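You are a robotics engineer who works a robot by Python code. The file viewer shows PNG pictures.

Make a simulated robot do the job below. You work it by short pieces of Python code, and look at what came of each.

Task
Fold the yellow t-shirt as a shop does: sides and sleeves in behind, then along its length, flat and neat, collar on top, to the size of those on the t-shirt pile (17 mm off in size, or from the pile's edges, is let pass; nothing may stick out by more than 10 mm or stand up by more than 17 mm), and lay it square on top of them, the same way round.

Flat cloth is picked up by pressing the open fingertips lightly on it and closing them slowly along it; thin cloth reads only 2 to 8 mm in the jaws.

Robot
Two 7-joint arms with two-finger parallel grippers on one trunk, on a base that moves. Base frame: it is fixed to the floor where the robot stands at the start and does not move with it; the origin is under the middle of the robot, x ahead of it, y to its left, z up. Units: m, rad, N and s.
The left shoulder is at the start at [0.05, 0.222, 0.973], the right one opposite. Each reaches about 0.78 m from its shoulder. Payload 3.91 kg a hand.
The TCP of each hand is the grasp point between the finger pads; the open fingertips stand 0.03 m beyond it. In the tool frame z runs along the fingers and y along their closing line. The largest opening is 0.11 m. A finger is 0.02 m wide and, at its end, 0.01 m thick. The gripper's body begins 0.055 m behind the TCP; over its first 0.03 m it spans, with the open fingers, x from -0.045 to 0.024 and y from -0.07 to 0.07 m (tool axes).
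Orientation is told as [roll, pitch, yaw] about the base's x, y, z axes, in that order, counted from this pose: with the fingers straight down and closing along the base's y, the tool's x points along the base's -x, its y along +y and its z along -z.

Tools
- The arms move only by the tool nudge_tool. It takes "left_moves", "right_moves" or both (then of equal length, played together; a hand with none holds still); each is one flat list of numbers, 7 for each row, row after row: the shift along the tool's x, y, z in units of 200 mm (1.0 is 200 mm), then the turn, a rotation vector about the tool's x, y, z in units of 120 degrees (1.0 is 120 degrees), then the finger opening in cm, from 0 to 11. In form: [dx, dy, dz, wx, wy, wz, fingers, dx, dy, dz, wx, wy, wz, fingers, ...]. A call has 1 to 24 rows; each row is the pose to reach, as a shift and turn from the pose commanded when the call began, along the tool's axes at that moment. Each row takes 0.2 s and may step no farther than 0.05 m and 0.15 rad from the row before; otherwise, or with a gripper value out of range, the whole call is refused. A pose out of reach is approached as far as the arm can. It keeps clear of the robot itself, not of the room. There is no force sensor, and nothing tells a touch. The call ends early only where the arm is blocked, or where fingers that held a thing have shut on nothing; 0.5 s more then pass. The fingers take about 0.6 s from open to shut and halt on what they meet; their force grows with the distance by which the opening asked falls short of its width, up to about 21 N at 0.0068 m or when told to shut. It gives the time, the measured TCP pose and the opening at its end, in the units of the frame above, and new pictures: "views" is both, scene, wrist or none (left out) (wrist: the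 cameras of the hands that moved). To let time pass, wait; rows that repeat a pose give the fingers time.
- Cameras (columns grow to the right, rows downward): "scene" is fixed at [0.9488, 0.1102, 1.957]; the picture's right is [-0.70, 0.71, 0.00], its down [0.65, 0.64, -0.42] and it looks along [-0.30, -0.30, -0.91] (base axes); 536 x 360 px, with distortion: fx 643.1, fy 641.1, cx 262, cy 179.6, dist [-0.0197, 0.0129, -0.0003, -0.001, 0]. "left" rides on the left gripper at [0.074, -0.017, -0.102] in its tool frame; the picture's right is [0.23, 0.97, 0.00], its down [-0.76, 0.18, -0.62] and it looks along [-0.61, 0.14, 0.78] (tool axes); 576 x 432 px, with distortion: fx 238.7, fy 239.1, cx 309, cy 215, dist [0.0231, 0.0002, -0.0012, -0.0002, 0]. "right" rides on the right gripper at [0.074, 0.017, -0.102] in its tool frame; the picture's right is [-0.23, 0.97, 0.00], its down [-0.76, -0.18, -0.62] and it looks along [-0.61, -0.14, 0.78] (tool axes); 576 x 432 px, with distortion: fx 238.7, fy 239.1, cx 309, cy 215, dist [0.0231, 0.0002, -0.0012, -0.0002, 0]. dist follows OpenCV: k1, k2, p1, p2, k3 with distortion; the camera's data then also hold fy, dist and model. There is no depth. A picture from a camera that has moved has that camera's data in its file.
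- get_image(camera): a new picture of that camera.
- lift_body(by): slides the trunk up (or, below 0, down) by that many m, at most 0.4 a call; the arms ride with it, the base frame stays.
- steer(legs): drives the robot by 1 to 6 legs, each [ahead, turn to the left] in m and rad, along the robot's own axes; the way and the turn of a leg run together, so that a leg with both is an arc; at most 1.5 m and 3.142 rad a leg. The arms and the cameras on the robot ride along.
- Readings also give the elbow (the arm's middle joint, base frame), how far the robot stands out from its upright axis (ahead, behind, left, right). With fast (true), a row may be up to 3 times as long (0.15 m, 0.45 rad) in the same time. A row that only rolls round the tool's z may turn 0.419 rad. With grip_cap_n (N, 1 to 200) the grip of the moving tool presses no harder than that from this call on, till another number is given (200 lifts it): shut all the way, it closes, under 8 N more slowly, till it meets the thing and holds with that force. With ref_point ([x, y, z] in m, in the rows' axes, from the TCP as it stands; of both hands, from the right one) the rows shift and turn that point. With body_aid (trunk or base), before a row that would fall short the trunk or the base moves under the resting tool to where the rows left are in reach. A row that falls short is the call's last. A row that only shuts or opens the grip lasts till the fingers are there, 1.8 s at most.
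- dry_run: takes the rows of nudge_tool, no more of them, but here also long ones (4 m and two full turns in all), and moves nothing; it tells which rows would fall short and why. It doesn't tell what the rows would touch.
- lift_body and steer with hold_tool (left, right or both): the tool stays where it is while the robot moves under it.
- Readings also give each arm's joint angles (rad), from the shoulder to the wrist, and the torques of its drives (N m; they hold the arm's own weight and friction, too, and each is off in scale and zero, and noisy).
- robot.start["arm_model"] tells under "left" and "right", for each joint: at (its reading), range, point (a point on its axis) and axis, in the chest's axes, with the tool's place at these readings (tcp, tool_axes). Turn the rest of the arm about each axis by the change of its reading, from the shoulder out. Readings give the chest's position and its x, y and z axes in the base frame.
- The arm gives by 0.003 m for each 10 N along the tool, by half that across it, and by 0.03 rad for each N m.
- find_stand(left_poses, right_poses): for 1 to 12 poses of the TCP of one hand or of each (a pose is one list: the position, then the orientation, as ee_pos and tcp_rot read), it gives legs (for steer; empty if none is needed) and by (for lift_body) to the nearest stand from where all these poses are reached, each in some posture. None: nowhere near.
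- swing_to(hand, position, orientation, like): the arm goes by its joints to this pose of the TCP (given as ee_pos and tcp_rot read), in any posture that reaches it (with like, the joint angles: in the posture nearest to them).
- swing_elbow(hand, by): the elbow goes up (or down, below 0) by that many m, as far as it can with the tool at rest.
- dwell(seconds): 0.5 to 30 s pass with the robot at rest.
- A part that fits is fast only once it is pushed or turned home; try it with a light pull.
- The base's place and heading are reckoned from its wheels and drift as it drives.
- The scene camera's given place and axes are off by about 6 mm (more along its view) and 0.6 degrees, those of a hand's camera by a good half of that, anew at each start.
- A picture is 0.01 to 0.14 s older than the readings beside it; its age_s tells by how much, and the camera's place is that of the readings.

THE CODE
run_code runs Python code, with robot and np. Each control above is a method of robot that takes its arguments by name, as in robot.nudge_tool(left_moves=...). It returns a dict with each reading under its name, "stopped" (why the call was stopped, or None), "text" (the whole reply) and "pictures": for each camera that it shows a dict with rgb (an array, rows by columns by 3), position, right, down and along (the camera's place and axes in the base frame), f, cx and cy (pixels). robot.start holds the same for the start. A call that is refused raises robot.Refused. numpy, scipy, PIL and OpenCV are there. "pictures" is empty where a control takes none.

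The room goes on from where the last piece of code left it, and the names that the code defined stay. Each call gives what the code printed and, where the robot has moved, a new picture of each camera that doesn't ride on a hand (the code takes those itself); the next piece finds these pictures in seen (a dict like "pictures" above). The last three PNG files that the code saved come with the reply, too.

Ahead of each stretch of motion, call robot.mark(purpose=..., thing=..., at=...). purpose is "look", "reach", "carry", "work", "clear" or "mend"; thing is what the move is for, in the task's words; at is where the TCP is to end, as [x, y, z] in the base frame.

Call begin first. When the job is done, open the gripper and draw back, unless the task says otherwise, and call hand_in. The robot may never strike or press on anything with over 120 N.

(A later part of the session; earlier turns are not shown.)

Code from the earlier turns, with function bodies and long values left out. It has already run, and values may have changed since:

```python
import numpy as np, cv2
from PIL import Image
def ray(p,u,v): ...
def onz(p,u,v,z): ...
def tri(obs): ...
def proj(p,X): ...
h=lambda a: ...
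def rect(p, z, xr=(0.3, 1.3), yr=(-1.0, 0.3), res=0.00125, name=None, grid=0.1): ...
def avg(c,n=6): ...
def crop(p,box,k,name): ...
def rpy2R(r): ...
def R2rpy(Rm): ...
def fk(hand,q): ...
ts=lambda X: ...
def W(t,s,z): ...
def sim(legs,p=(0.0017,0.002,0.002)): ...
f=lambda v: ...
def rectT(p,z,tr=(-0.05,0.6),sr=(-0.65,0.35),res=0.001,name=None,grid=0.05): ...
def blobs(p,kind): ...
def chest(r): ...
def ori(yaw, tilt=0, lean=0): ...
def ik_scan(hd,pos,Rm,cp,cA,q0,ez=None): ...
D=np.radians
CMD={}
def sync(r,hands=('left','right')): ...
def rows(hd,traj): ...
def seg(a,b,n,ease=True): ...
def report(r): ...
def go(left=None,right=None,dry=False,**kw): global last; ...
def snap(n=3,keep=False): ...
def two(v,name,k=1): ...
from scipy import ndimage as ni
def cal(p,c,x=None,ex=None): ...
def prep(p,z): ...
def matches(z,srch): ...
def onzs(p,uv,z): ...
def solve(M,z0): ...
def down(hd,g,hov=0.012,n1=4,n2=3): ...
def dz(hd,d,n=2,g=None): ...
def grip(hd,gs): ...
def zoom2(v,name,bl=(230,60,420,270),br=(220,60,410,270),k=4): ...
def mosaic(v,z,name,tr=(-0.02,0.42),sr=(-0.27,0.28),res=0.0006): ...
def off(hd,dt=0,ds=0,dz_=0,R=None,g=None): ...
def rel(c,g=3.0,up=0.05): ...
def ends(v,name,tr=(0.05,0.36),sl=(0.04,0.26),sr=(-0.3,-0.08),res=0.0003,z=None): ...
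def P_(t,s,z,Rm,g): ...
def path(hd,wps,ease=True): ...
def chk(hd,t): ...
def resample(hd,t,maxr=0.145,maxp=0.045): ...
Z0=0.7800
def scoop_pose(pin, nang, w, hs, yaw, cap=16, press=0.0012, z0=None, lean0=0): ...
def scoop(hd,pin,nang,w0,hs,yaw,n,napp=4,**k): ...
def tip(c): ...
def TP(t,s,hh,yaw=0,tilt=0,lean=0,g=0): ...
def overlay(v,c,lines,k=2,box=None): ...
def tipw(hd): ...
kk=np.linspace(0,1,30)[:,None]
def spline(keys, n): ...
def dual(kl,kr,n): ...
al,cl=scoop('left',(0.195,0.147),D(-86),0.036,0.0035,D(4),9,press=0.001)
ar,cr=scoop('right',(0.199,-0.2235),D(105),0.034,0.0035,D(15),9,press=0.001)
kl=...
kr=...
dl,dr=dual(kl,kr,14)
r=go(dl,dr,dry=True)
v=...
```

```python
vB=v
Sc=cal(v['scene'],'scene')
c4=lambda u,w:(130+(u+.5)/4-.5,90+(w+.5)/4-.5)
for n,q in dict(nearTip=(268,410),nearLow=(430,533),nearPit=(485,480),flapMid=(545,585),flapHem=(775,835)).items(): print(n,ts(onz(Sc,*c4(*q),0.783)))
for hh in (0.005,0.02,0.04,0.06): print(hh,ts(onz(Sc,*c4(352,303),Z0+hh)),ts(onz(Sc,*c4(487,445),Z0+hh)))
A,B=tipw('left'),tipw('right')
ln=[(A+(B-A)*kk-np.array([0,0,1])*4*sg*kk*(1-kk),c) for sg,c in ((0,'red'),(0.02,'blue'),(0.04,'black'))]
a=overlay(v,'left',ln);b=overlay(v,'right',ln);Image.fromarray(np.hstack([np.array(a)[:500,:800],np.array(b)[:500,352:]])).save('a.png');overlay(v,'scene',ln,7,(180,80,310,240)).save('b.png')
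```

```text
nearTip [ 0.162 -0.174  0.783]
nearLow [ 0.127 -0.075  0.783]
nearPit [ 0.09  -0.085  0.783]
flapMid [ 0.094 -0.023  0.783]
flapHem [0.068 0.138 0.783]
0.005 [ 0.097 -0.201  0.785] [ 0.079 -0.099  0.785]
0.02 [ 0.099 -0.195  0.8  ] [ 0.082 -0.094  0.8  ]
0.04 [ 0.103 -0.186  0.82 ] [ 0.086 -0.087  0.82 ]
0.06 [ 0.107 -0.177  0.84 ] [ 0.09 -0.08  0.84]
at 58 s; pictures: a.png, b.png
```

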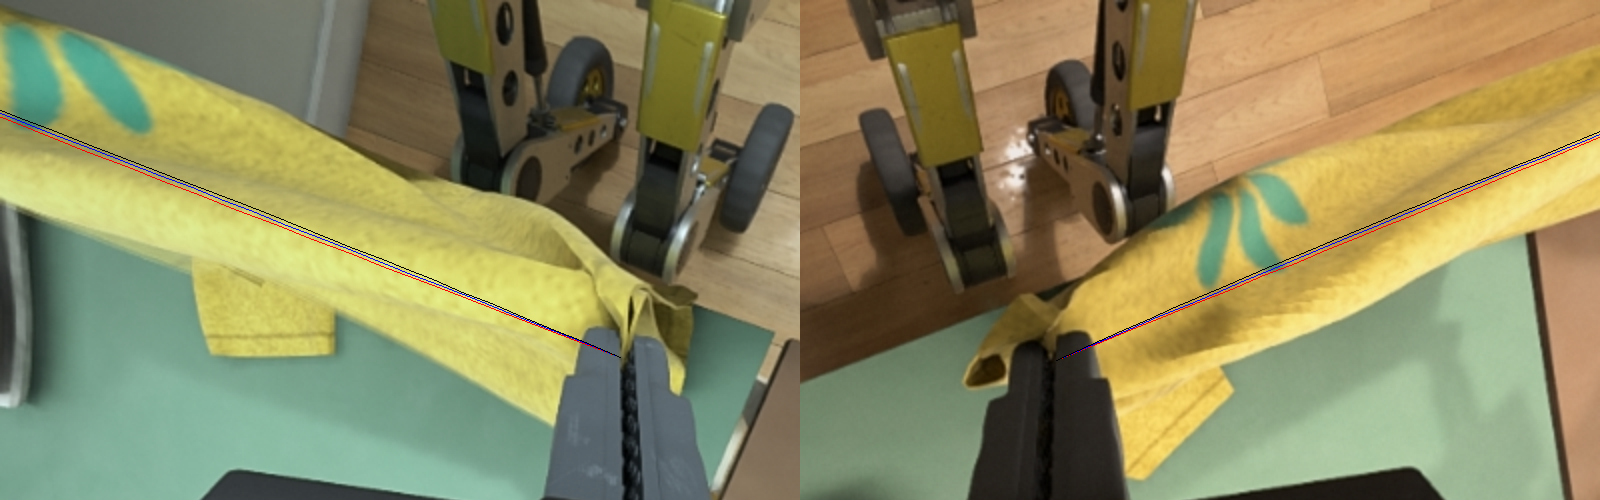

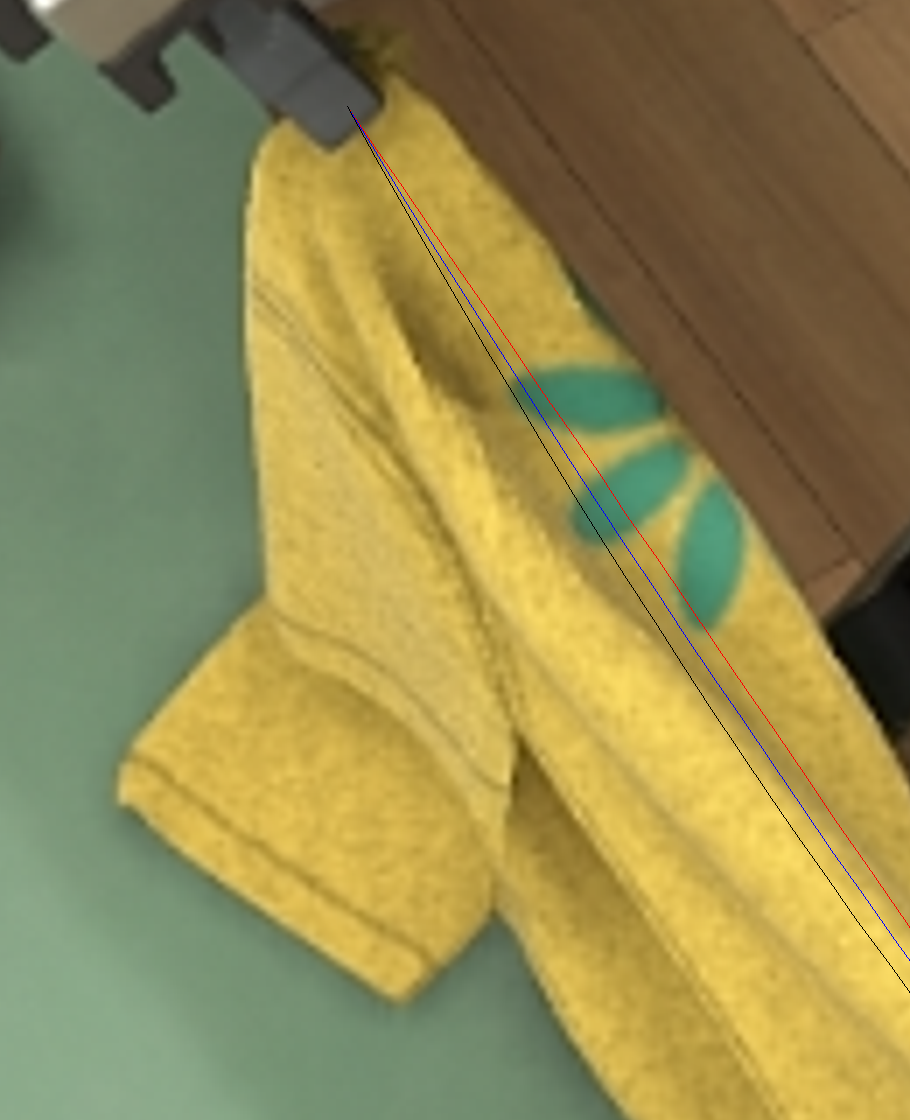

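```python
tl=path('left',[(TP(0.028,0.162,0.165,0,-42,-20),4)]);tr=path('right',[(TP(0.028,-0.236,0.186,0,-42,20),4)])
r=go(tl,tr,dry=True)
if 'every row' in r['text']:
    go(tl,tr);v=snap();two(v,'a.png',1.4);crop(v['scene'],(130,90,400,360),4,'b.png')
```

```text
every row is in reach
left ts [0.0469, 0.1724, 0.966] err mm [0.1 0.1 0.1] rot [-0.    -0.002 -0.   ] w 0.0026 q [1.932, 1.187, -1.85, 1.922, -0.653, 1.801, -2.154] tq [6.49, -2.34, 4.08, -1.0, 0.63, 0.28, 0.1] elb [-0.057  0.421  1.093]
right ts [0.0468, -0.2459, 0.9866] err mm [ 0.   0.4 -0.3] rot [-0.001 -0.002 -0.001] w 0.0024 q [1.972, 0.922, -1.855, 1.874, -0.548, 1.686, -2.094] tq [10.06, -2.43, 5.05, -1.1, 0.71, 0.17, -0.09] elb [-0.034 -0.52   1.124]
stopped None chest [0.3125, -0.1383, 1.0527] clock 59.7
at 60 s; pictures: scene, a.png, b.png
```

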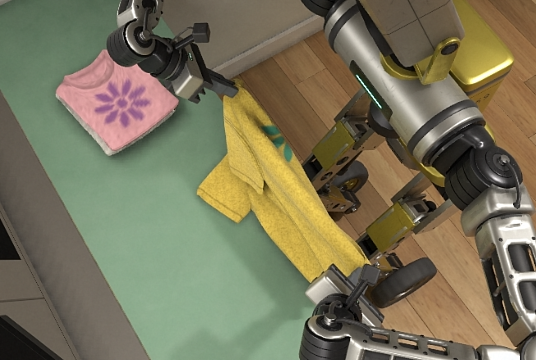

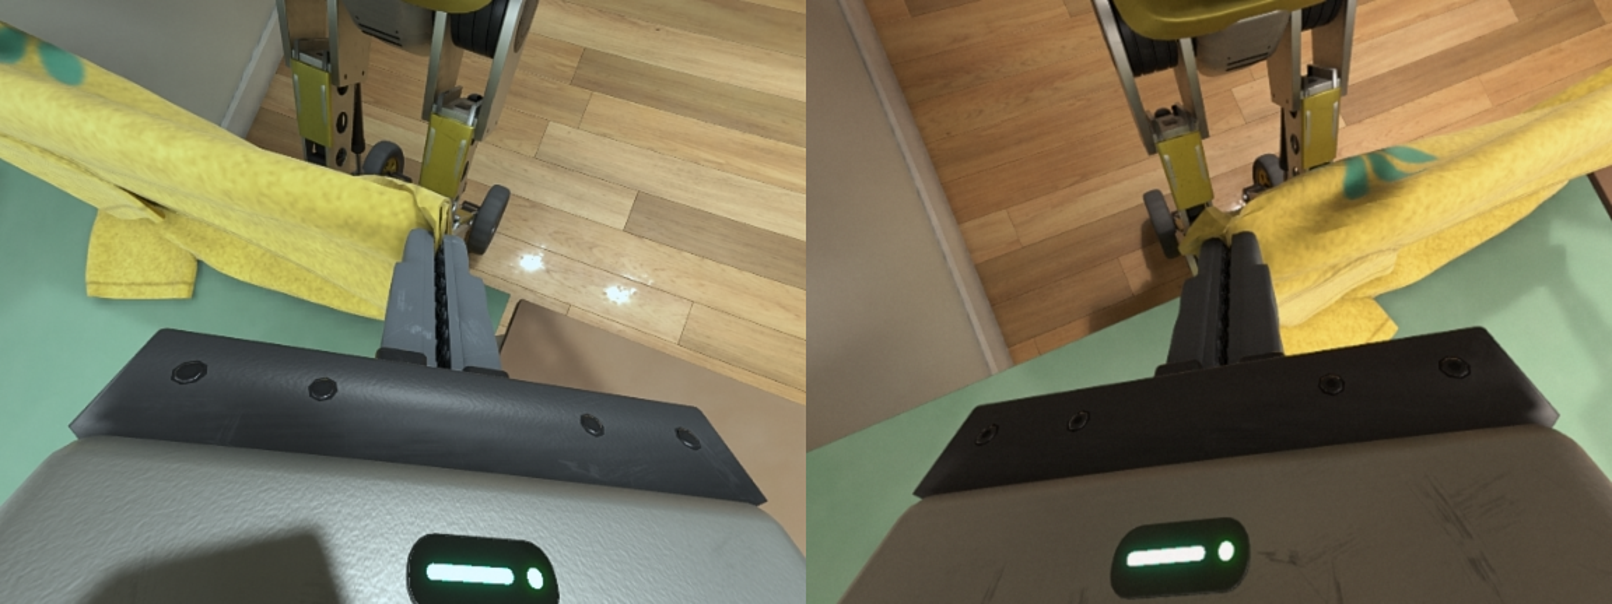

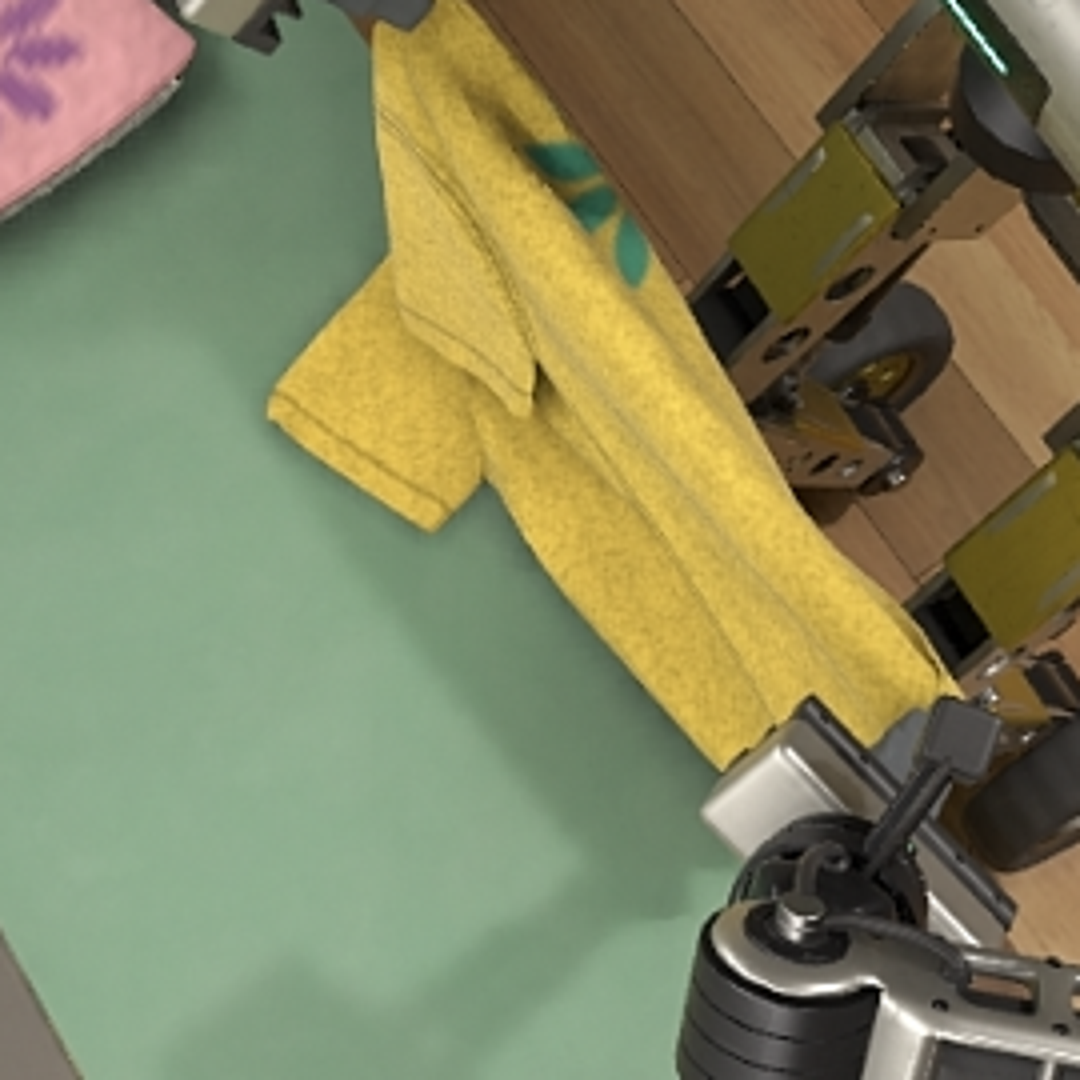

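```python
Sc=cal(v['scene'],'scene');Lc_=cal(v['left'],'left');Rc_=cal(v['right'],'right')
crop(v['left'],(20,90,220,240),6,'a.png');crop(v['right'],(300,120,520,260),6,'b.png')
for nm,o in dict(low=[(Sc,*c4(527,418)),(Lc_,163/1.4,222/1.4)],top=[(Sc,*c4(403,333)),(Lc_,97/1.4,210/1.4)]).items():
    X,e=tri(o);print(nm,ts(X),e)
```

```text
low [ 0.066 -0.083  0.834] [0.0005, 0.0005]
top [ 0.085 -0.162  0.818] [0.0049, 0.0049]
at 60 s; pictures: a.png, b.png
```

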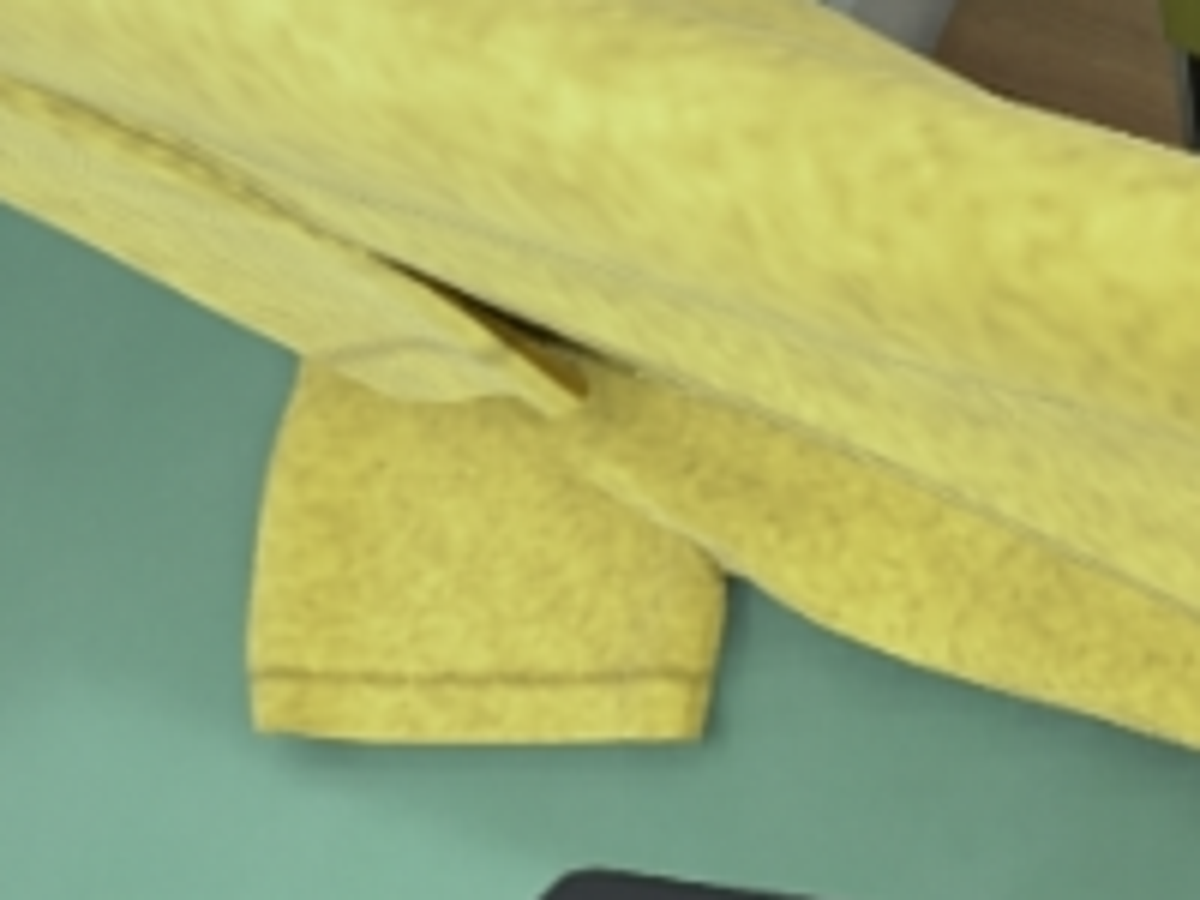

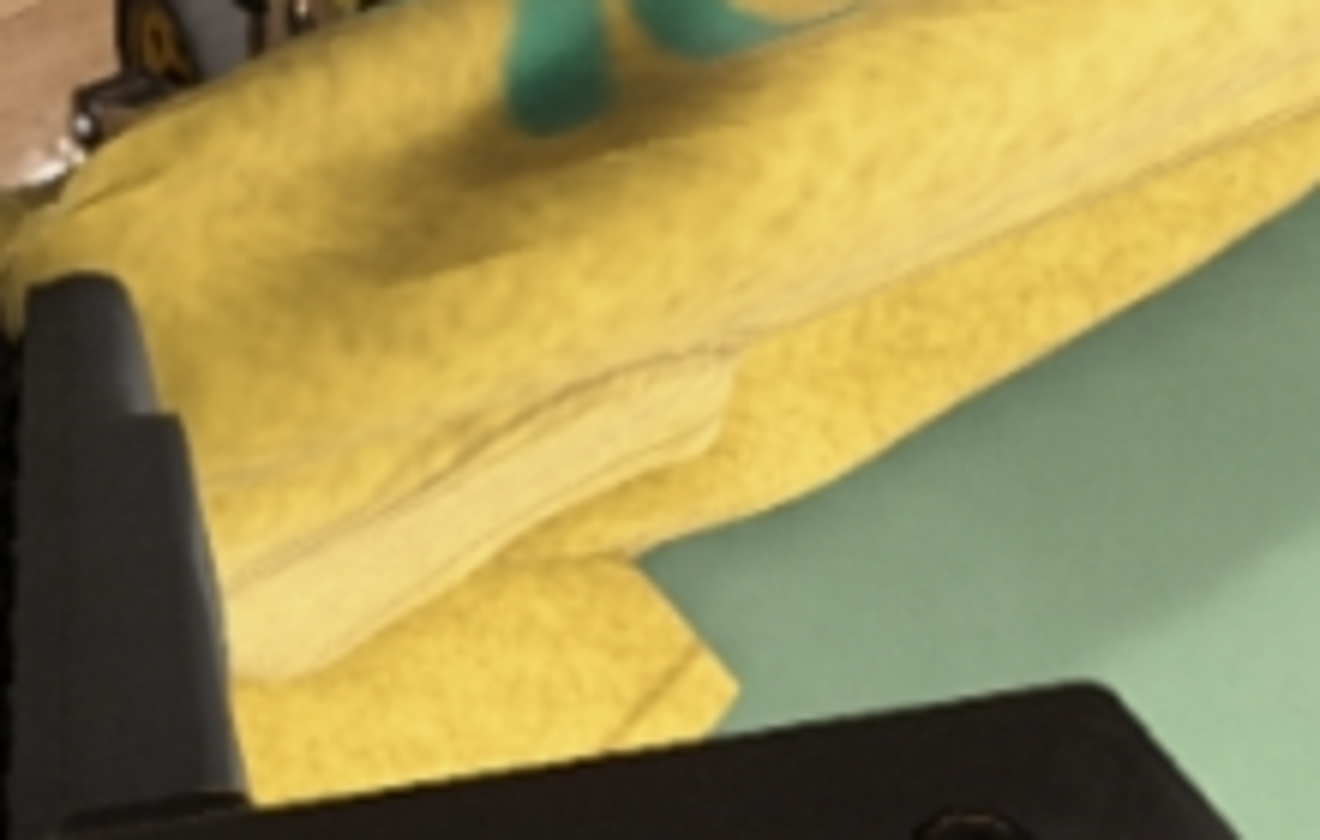

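```python
kl=[(0.028,0.162,0.165,0,-42,-20,0),(0.004,0.162,0.155,0,-42,-20,0)]
kr=[(0.028,-0.236,0.186,0,-42,20,0),(-0.008,-0.237,0.177,0,-42,20,0)]
ul=path('left',[(TP(*kl[1]),4)]);ur=path('right',[(TP(*kr[1]),4)])
kl=[kl[1],(0.012,0.162,0.140,0,-42,-20,0),(0.080,0.162,0.082,0,-42,-20,0),(0.135,0.162,0.046,0,-40,-20,0),(0.178,0.161,0.018,0,-32,-18,0)]
kr=[kr[1],(0.002,-0.237,0.158,0,-42,20,0),(0.080,-0.237,0.087,0,-42,20,0),(0.138,-0.237,0.048,0,-40,16,0),(0.184,-0.236,0.019,0,-32,12,0)]
dl,dr=dual(kl,kr,18)
r=go(ul+dl,ur+dr,dry=True)
if 'every row' in r['text']:
    robot.mark(purpose='work',thing='yellow t-shirt, fold far side and sleeve in behind',at=list(dl[-1][0]))
    go(ul+dl[:11],ur+dr[:11]);v=snap();two(v,'a.png',1.4);crop(v['scene'],(130,90,400,360),4,'b.png');print(tip(CMD['left']))
```

```text
every row is in reach
left ts [0.1281, 0.1723, 0.8647] err mm [ 0.6 -0.1  1. ] rot [-0.002 -0.003  0.   ] w 0.0026 q [1.705, 0.951, -1.941, 1.55, -0.791, 1.691, -2.45] tq [9.43, -0.67, 4.32, -0.93, 0.34, 0.3, 0.09] elb [0.006 0.381 1.071]
right ts [0.1292, -0.2458, 0.8666] err mm [-0.1  0.8 -0.3] rot [ 0.003 -0.004 -0.003] w 0.0024 q [1.723, 0.693, -1.972, 1.489, -0.716, 1.62, -2.396] tq [12.91, -0.9, 4.99, -0.44, 0.54, 0.28, -0.06] elb [ 0.026 -0.473  1.081]
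stopped None chest [0.3124, -0.138, 1.0527] clock 63.6
[0.109 0.162 0.843]
at 65 s; pictures: scene, a.png, b.png
```

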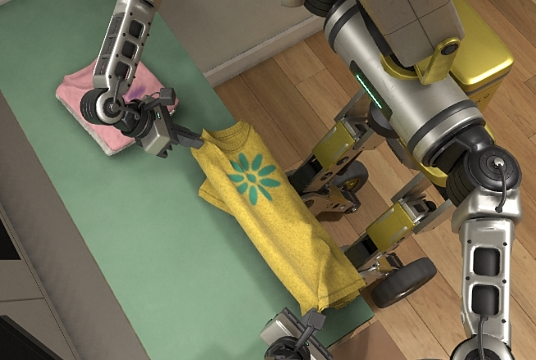

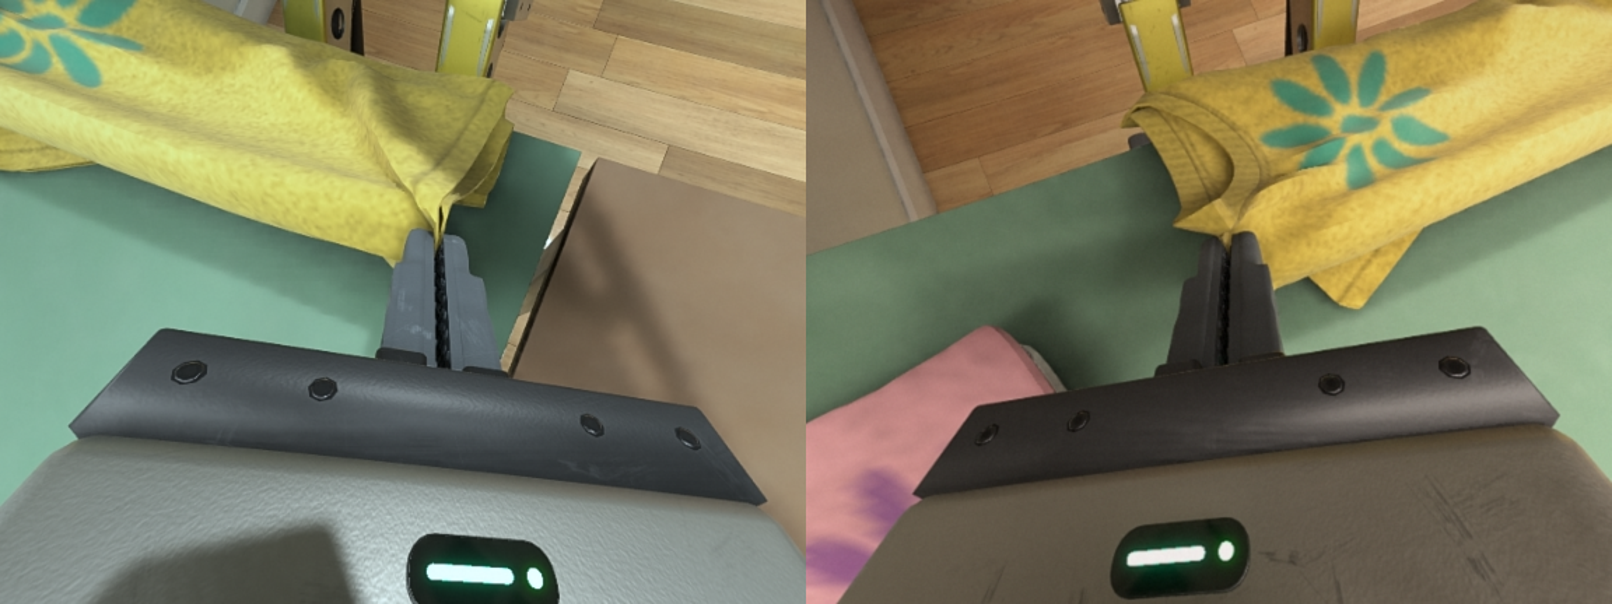

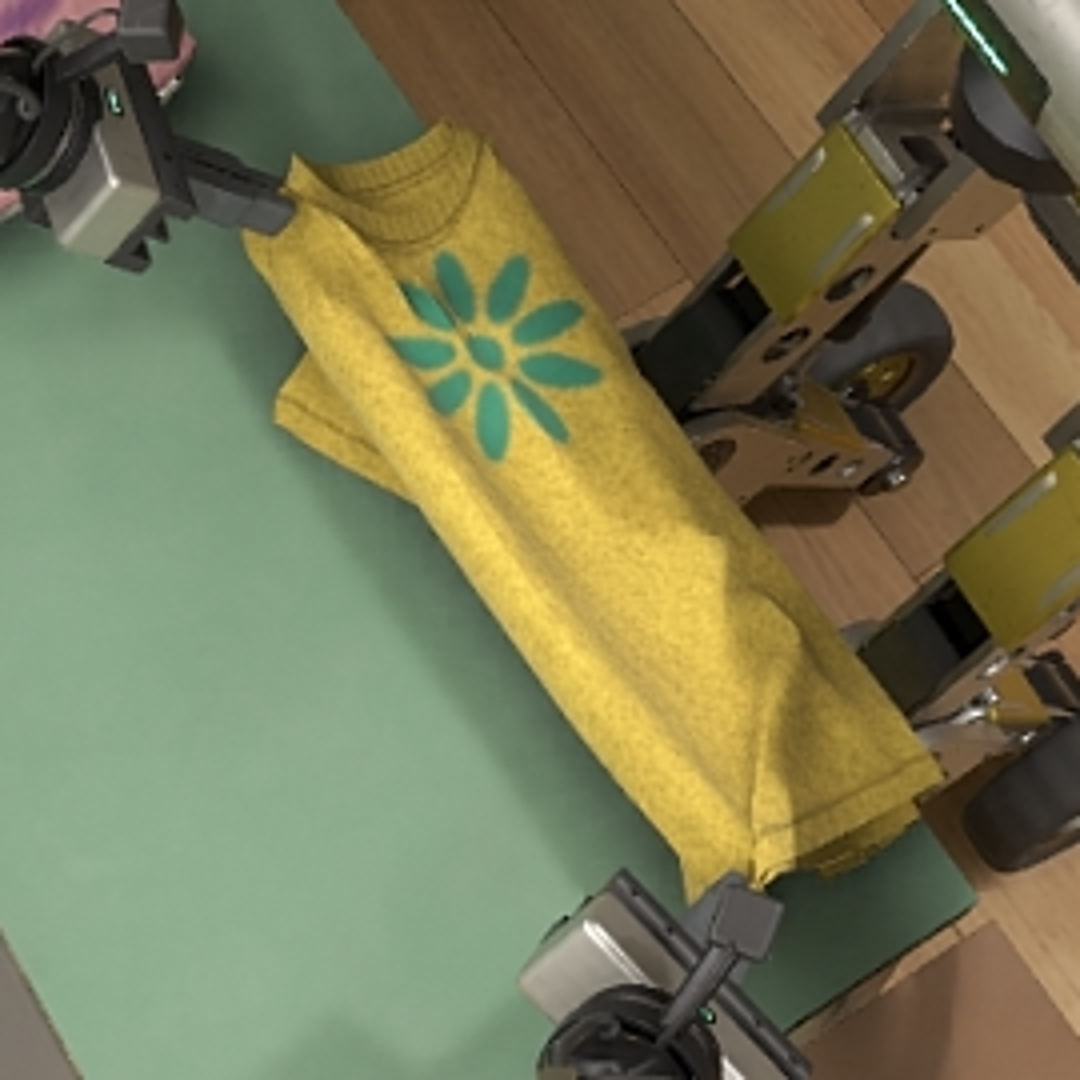

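```python
kl=[(0.109,0.162,0.063,0,-41,-20,0),(0.140,0.162,0.052,0,-41,-20,0),(0.165,0.162,0.036,0,-38,-19,0)]
c=tip(CMD['right'])
kr=[(c[0],-0.237,c[2]-Z0,0,-41,18,0),(0.143,-0.237,0.050,0,-40,16,0),(0.170,-0.237,0.034,0,-37,14,0)]
dl,dr=dual(kl,kr,6)
go(dl,dr);v=snap();two(v,'a.png',1.4);mosaic(v,0.793,'b.png',tr=(-0.06,0.3),sr=(-0.32,0.25))
```

```text
left ts [0.1829, 0.1714, 0.8382] err mm [ 0.3 -0.4 -0.2] rot [-0.    -0.    -0.001] w 0.0026 q [1.639, 0.787, -1.948, 1.271, -0.822, 1.698, -2.592] tq [11.13, 0.44, 4.39, -1.38, 0.35, 0.42, 0.11] elb [0.041 0.346 1.061]
right ts [0.1879, -0.2437, 0.8374] err mm [0.5 0.5 0.2] rot [-0.     0.    -0.001] w 0.0024 q [1.646, 0.504, -1.965, 1.171, -0.808, 1.679, -2.531] tq [15.16, 0.06, 4.65, -0.54, 0.43, 0.37, -0.01] elb [ 0.057 -0.426  1.066]
stopped None chest [0.3126, -0.1382, 1.0533] clock 66.3
at 67 s; pictures: scene, a.png, b.png
```

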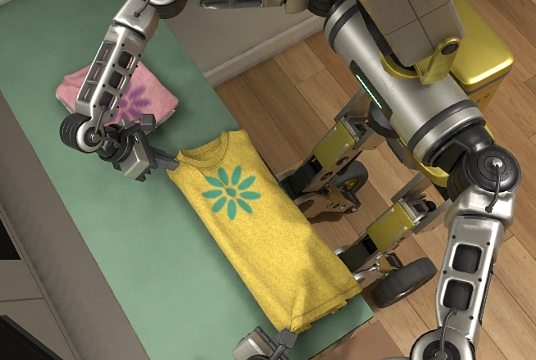

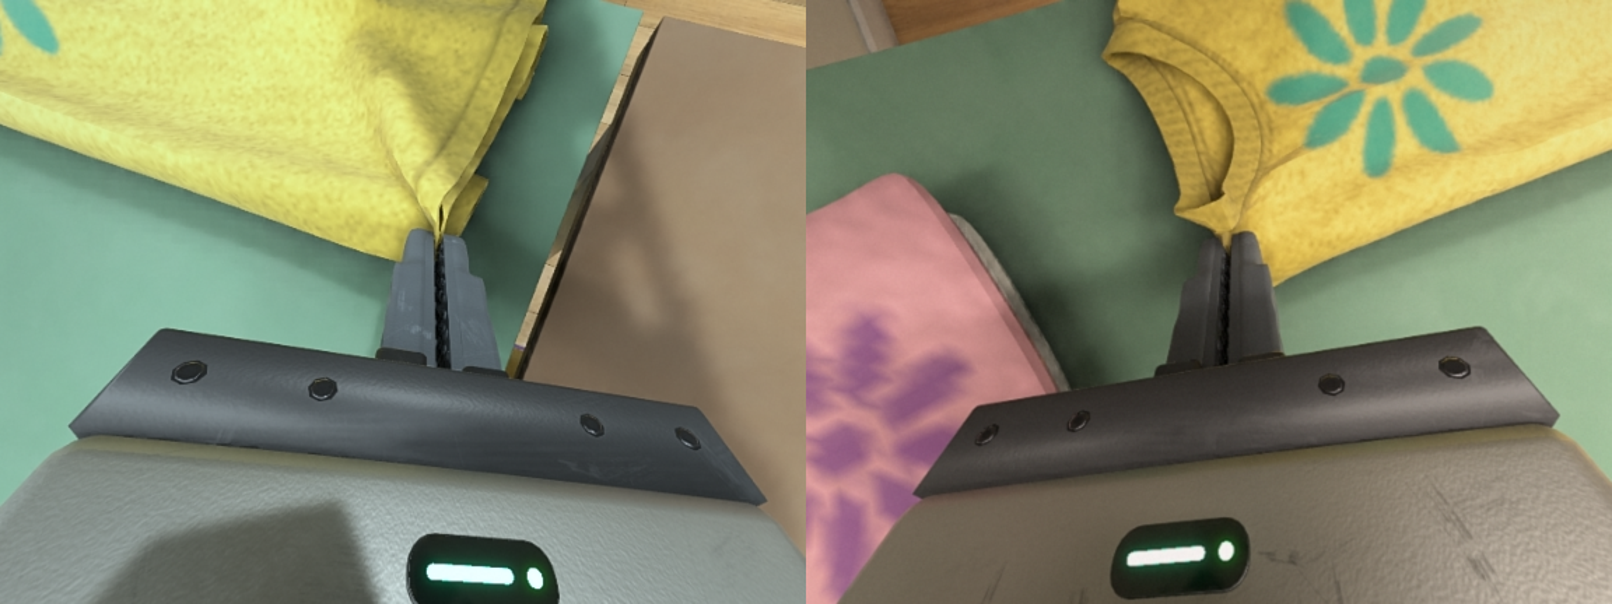

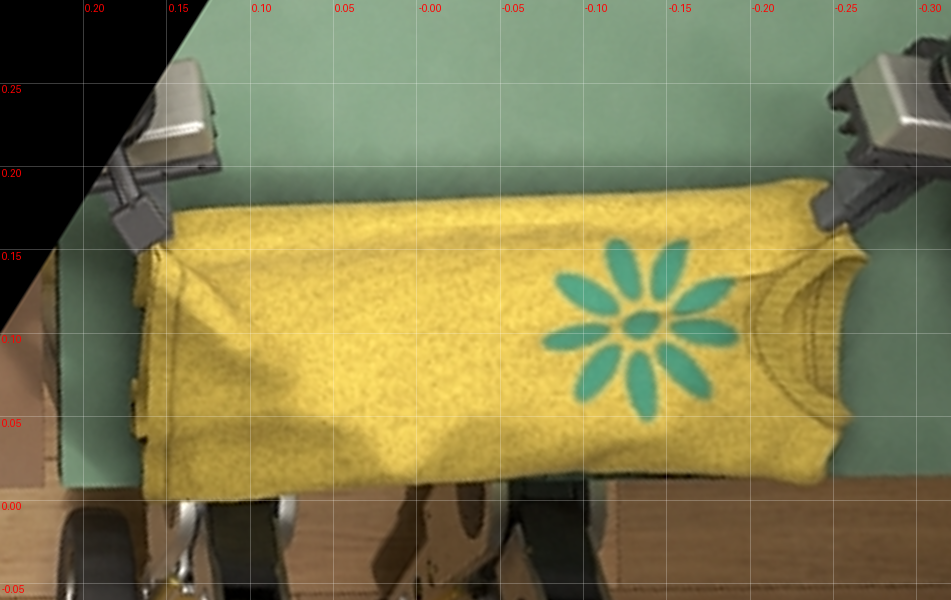

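```python
tl=path('left',[(TP(0.180,0.160,0.017,0,-36,-17),4)]);tr=path('right',[(TP(0.181,-0.235,0.018,0,-35,12),4)])
go(tl,tr);v=snap();two(v,'a.png',1.4);mosaic(v,0.789,'b.png',tr=(-0.06,0.3),sr=(-0.32,0.25))
```

```text
left ts [0.1967, 0.168, 0.8204] err mm [-0.3 -0.7  0.2] rot [ 0.003 -0.002 -0.   ] w 0.0026 q [1.607, 0.731, -1.948, 1.204, -0.867, 1.674, -2.625] tq [11.92, 0.11, 4.0, -1.48, 0.27, 0.31, 0.13] elb [0.051 0.333 1.055]
right ts [0.1974, -0.2415, 0.8215] err mm [-0.4 -0.1 -0.5] rot [ 0.001 -0.    -0.004] w 0.0024 q [1.623, 0.466, -1.972, 1.124, -0.852, 1.656, -2.555] tq [15.27, 0.02, 4.57, -0.57, 0.37, 0.28, -0.05] elb [ 0.063 -0.415  1.06 ]
stopped None chest [0.3124, -0.1383, 1.0533] clock 67.8
at 70 s; pictures: scene, a.png, b.png
```

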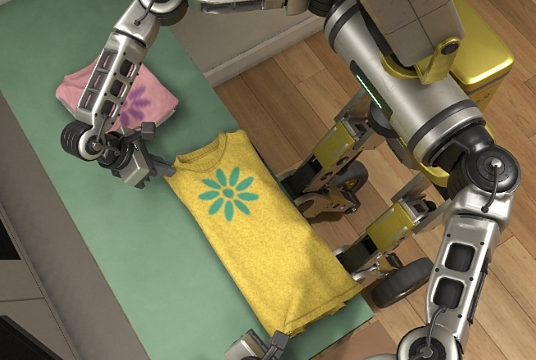

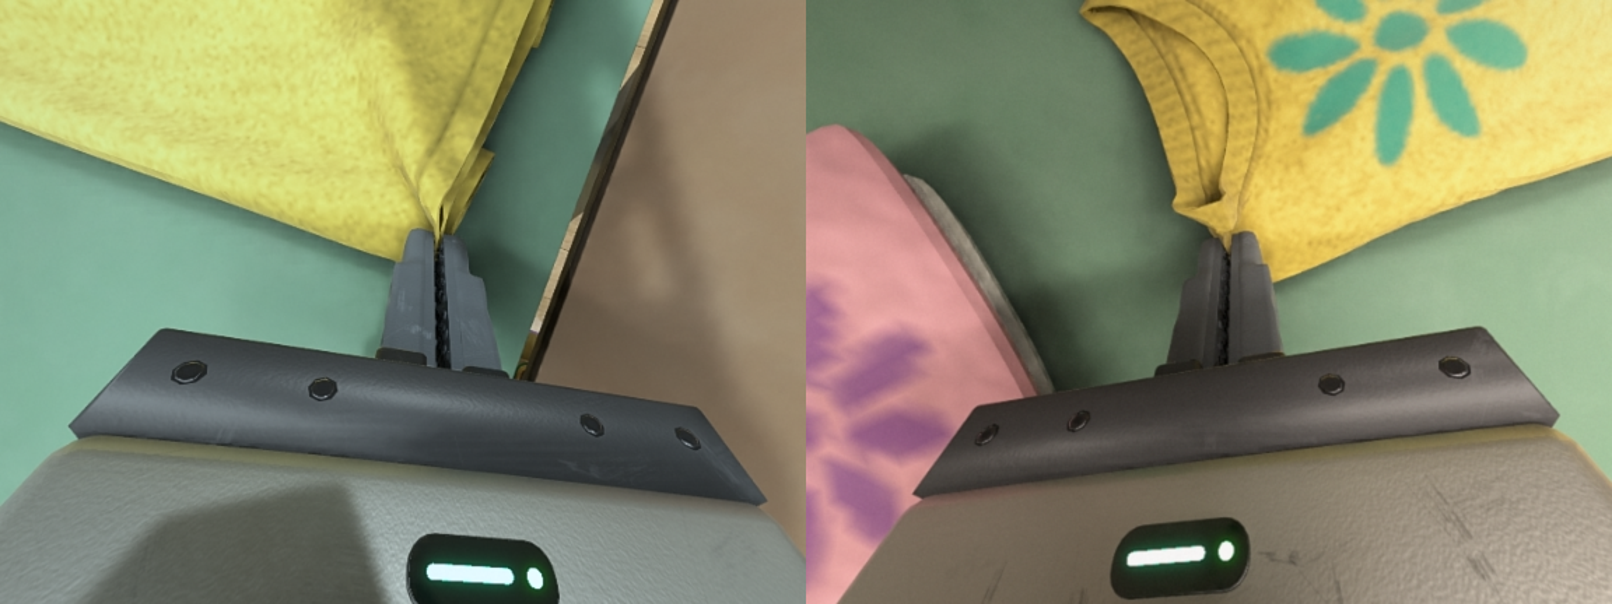

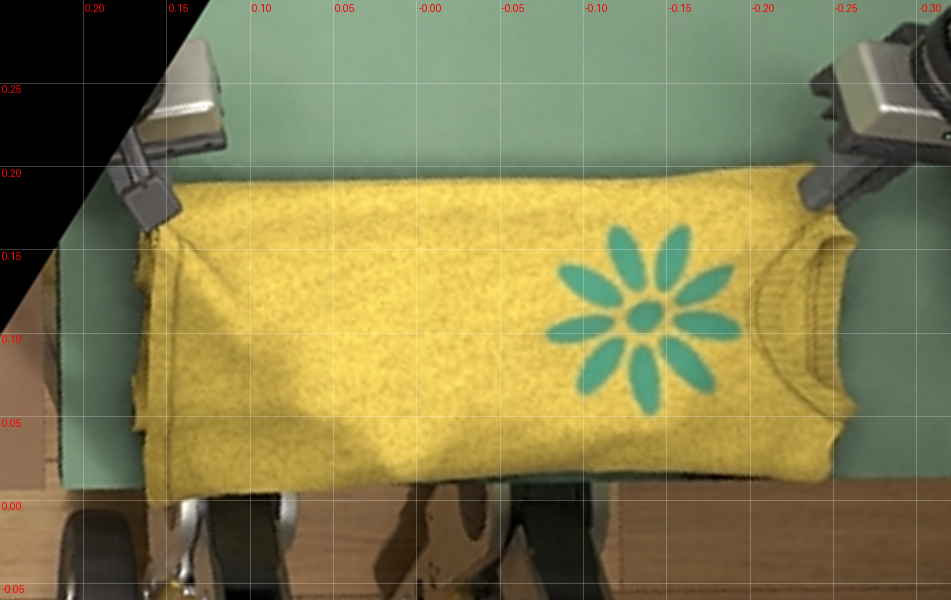

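```python
robot.mark(purpose='clear',thing='yellow t-shirt, far fold',at=list(W(0.18,0.2,0.86)))
tl=path('left',[(TP(0.180,0.169,0.016,0,-36,-17,2.0),2),(TP(0.180,0.174,0.016,0,-36,-17,2.6),1),(TP(0.180,0.199,0.023,0,-34,-17,2.6),4),(TP(0.185,0.206,0.06,0,-27,-14,3.0),2)])
tr=path('right',[(TP(0.181,-0.243,0.017,0,-35,12,2.0),2),(TP(0.181,-0.248,0.017,0,-35,12,2.6),1),(TP(0.181,-0.272,0.025,0,-33,12,2.6),4),(TP(0.178,-0.278,0.062,0,-26,10,3.0),2)])
tl+=seg(tl[-1],TP(0.215,0.06,0.12,70,-10,0,4.0),14);tr+=seg(tr[-1],TP(0.04,-0.17,0.12,-70,0,0,4.0),14)
print(chk('left',tl),chk('right',tr))
r=go(tl,tr,dry=True)
if 'every row' in r['text']:
    go(tl,tr);v=snap();two(v,'a.png',1.4);mosaic(v,0.789,'b.png',tr=(-0.06,0.3),sr=(-0.32,0.25))
```

```text
[0.02 0.11] [0.02  0.113]
every row is in reach
left ts [0.2205, 0.0604, 0.9297] err mm [0.4 0.3 0.2] rot [-0.003 -0.001  0.   ] w 0.0406 q [2.032, 0.487, -2.054, 1.489, -1.0, 1.48, -1.045] tq [11.92, -0.23, 4.38, -2.64, 0.11, 0.08, 0.12] elb [0.061 0.271 1.166]
right ts [0.0399, -0.1697, 0.9295] err mm [ 0.   0.3 -0.5] rot [ 0.    -0.002  0.004] w 0.0394 q [2.354, 0.525, -2.084, 2.281, -1.066, 1.127, -0.497] tq [8.25, -0.43, 3.76, -2.48, 0.12, 0.08, -0.11] elb [-0.016 -0.429  1.234]
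stopped None chest [0.3127, -0.1382, 1.0532] clock 75.9
at 76 s; pictures: scene, a.png, b.png
```

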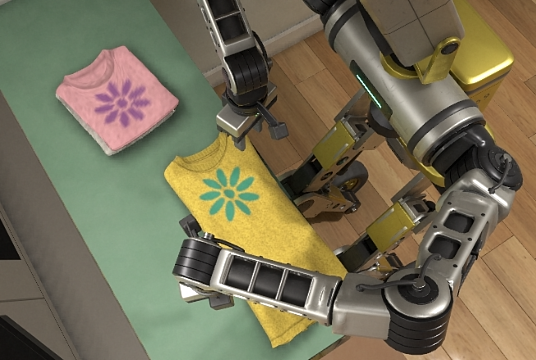

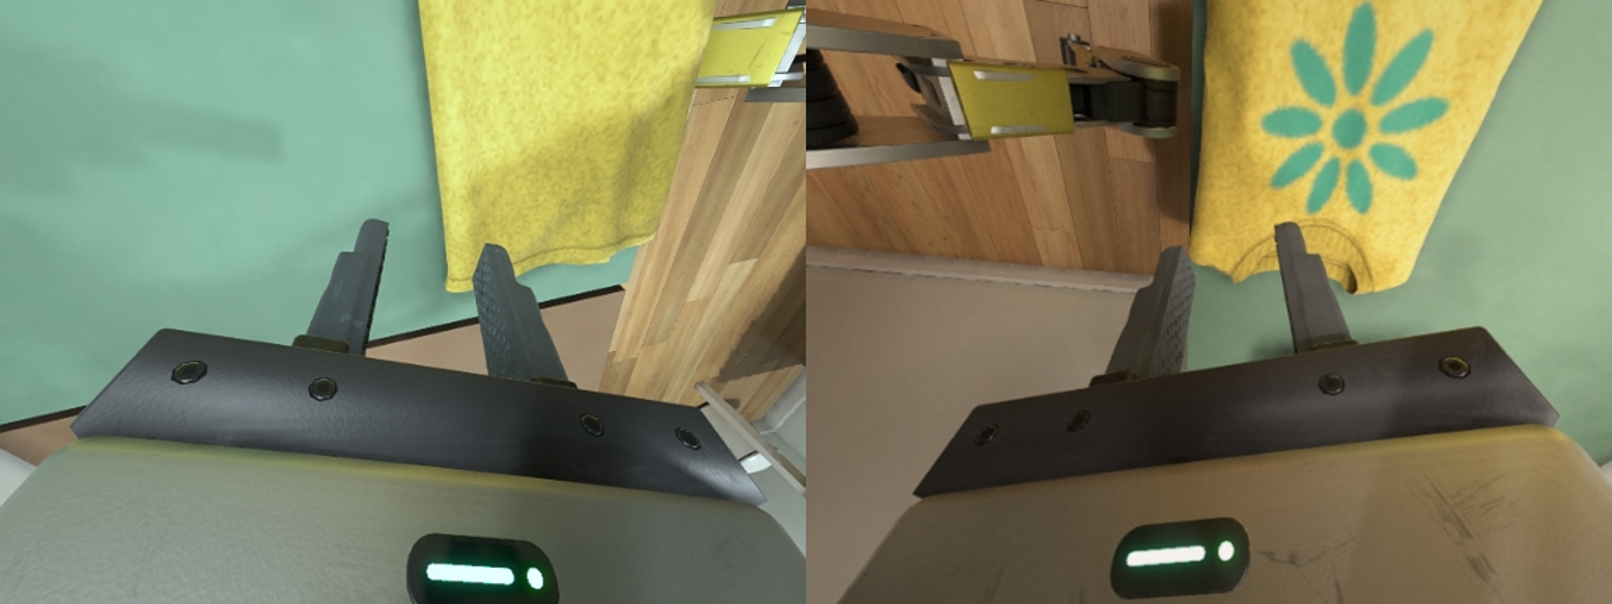

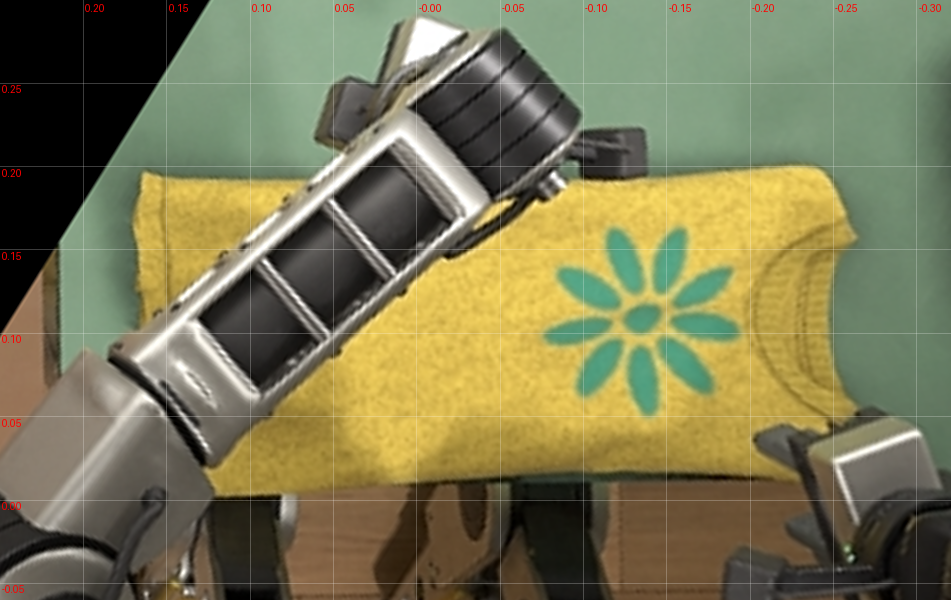

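```python
vC=v
ends(v,'a.png',tr=(-0.04,0.24),sl=(-0.06,0.22),sr=(-0.3,-0.02),res=0.0004,z=0.789)
Sc=cal(v['scene'],'scene');Lc_=cal(v['left'],'left');Rc_=cal(v['right'],'right')
def height_map(pa,pb,tr,sr,zs=np.arange(0.780,0.815,0.001),res=0.001,win=15):
    best=None
    sc=[]
    for z in zs:
        ims=[]
        for p in (pa,pb):
            a=np.array(rectT(p,z,tr,sr,res,grid=0)).astype(np.float32).sum(2);ims.append(ni.gaussian_filter(a,1.0)-ni.gaussian_filter(a,4))
        f=lambda x:ni.gaussian_filter(x,win/2)
        sc.append(f(ims[0]*ims[1])/np.sqrt(f(ims[0]**2)*f(ims[1]**2)+1e-6))
    sc=np.array(sc);return zs[sc.argmax(0)],sc.max(0)
def show_h(H,Q,tr,sr,step=20,z0=Z0,thr=0.45):
    print('t\\s  '+' '.join(f'{(sr[1]-j*.001)*1000:5.0f}' for j in range(step//2,H.shape[1],step)))
    for i in range(step//2,H.shape[0],step):
        print(f'{(tr[1]-i*.001)*1000:4.0f} '+' '.join((f'{(H[i,j]-z0)*1000:5.0f}' if Q[i,j]>thr else '    .') for j in range(step//2,H.shape[1],step)))
H,Q=height_map(Sc,Rc_,(0.0,0.21),(-0.28,-0.04));show_h(H,Q,(0.0,0.21),(-0.28,-0.04))
```

```text
t\s    -50   -70   -90  -110  -130  -150  -170  -190  -210  -230  -250  -270
 200     .     .     .    15    15    14    12    12    11    13    17     .
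 180     .     .     .    16    15    14    13     .     .    18    19    19
 160     .     .    18    21    21    21    20    18    17    19    22     .
 140     .     .    19    21    25    24    21    18    15    17     .     .
 120     .     .    21    21    22    21    19    16    13     .     .     .
 100     .     .    17    16    15    14    15    14     .     .     .     .
  80     .     .    17    17    17    16    16     .     .     .     1     0
  60     .     .     .    21    26    24    22    19     .    12     .     .
  40     .     .     .    23    24    23    22     .     .     .     .     .
  20     .     .     .    13    13    12    10     6     7     .     .     .
at 76 s; pictures: a.png
```

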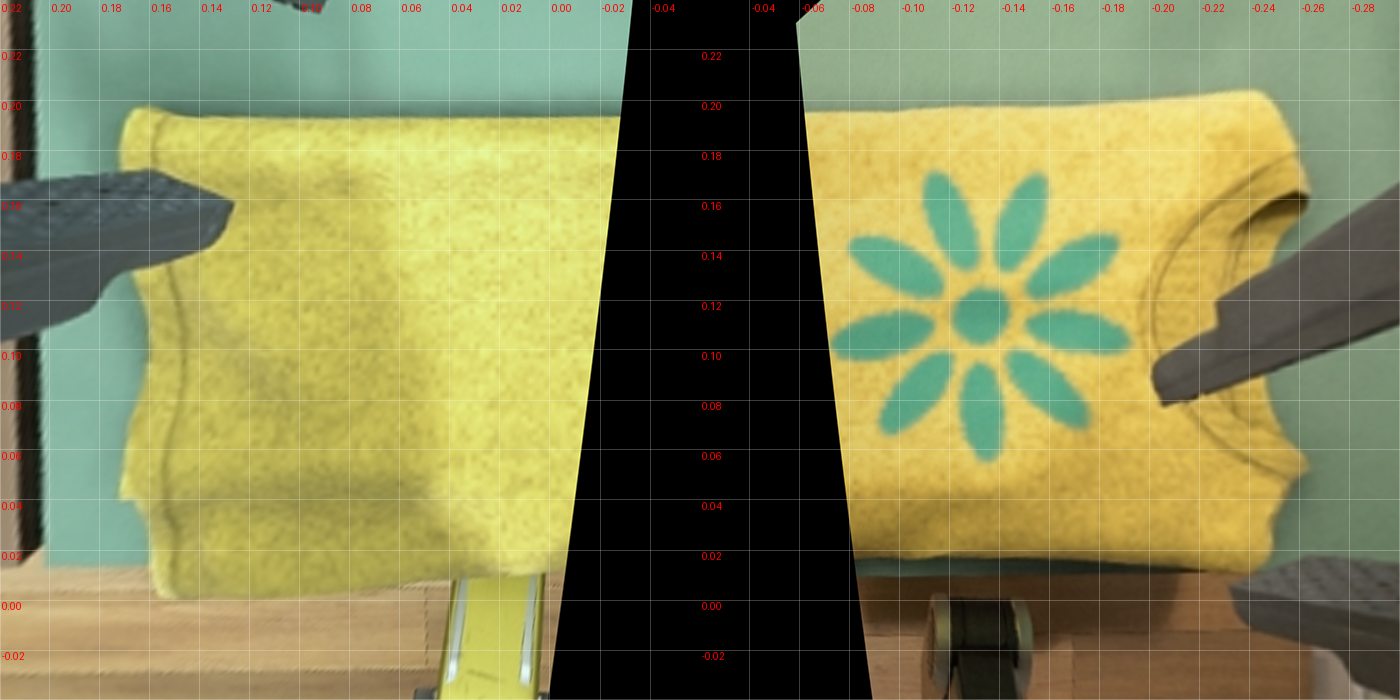

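```python
def scoop2(pin,nang,w0,hs,yaw,n,pr,cap=24):
    ws=np.linspace(w0,0.006,n+1)
    ps=[scoop_pose(pin,nang,w,hs,yaw,cap=cap,press=p) for w,p in zip(ws,np.interp(np.arange(n+1),[0,3,4,n],[pr[0],pr[0],pr[1],pr[1]]))]
    return ps[0],ps[1:]+[[ps[-1][0],ps[-1][1],0.0]]
sF=-0.057
l0,cl=scoop2((0.163,sF),D(180),0.040,0.009,D(90),9,(0.0008,0.0008))
r0,cr=scoop2((0.046,sF),D(0),0.040,0.009,D(-90),9,(-0.0010,0.0006))
def appr(hd,p0,n):
    hov=[p0[0]+[0,0,0.03],p0[1],p0[2]];return seg(CMD[hd],hov,n)+seg(hov,p0,4)
al,ar=appr('left',l0,7),appr('right',r0,7)
print(chk('left',al+cl),chk('right',ar+cr))
r=go(al+cl,ar+cr,dry=True)
if 'every row' in r['text']:
    robot.mark(purpose='reach',thing='yellow t-shirt, both long edges at mid-length',at=list(cl[-1][0]))
    go(al,ar);v=snap();two(v,'a.png',1.4)
```

```text
[0.026 0.062] [0.025 0.071]
every row is in reach
left ts [0.1887, -0.0572, 0.8154] err mm [ 0.1 -0.3  1.7] rot [-0.001 -0.003  0.   ] w 0.0403 q [1.838, 0.154, -2.131, 1.422, -1.007, 1.208, -0.501] tq [10.62, 0.24, 3.38, -2.05, 0.05, 0.0, 0.02] elb [0.1   0.174 1.12 ]
right ts [0.0206, -0.0572, 0.8156] err mm [ 0.  -0.2  0.1] rot [ 0.001 -0.002 -0.001] w 0.0394 q [2.25, -0.159, -2.185, 2.196, -1.524, 0.744, 0.572] tq [8.46, 3.62, 2.59, -1.23, -0.1, 0.04, -0.1] elb [ 0.03  -0.233  1.226]
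stopped None chest [0.3124, -0.1382, 1.0521] clock 79.1
at 79 s; pictures: scene, a.png
```

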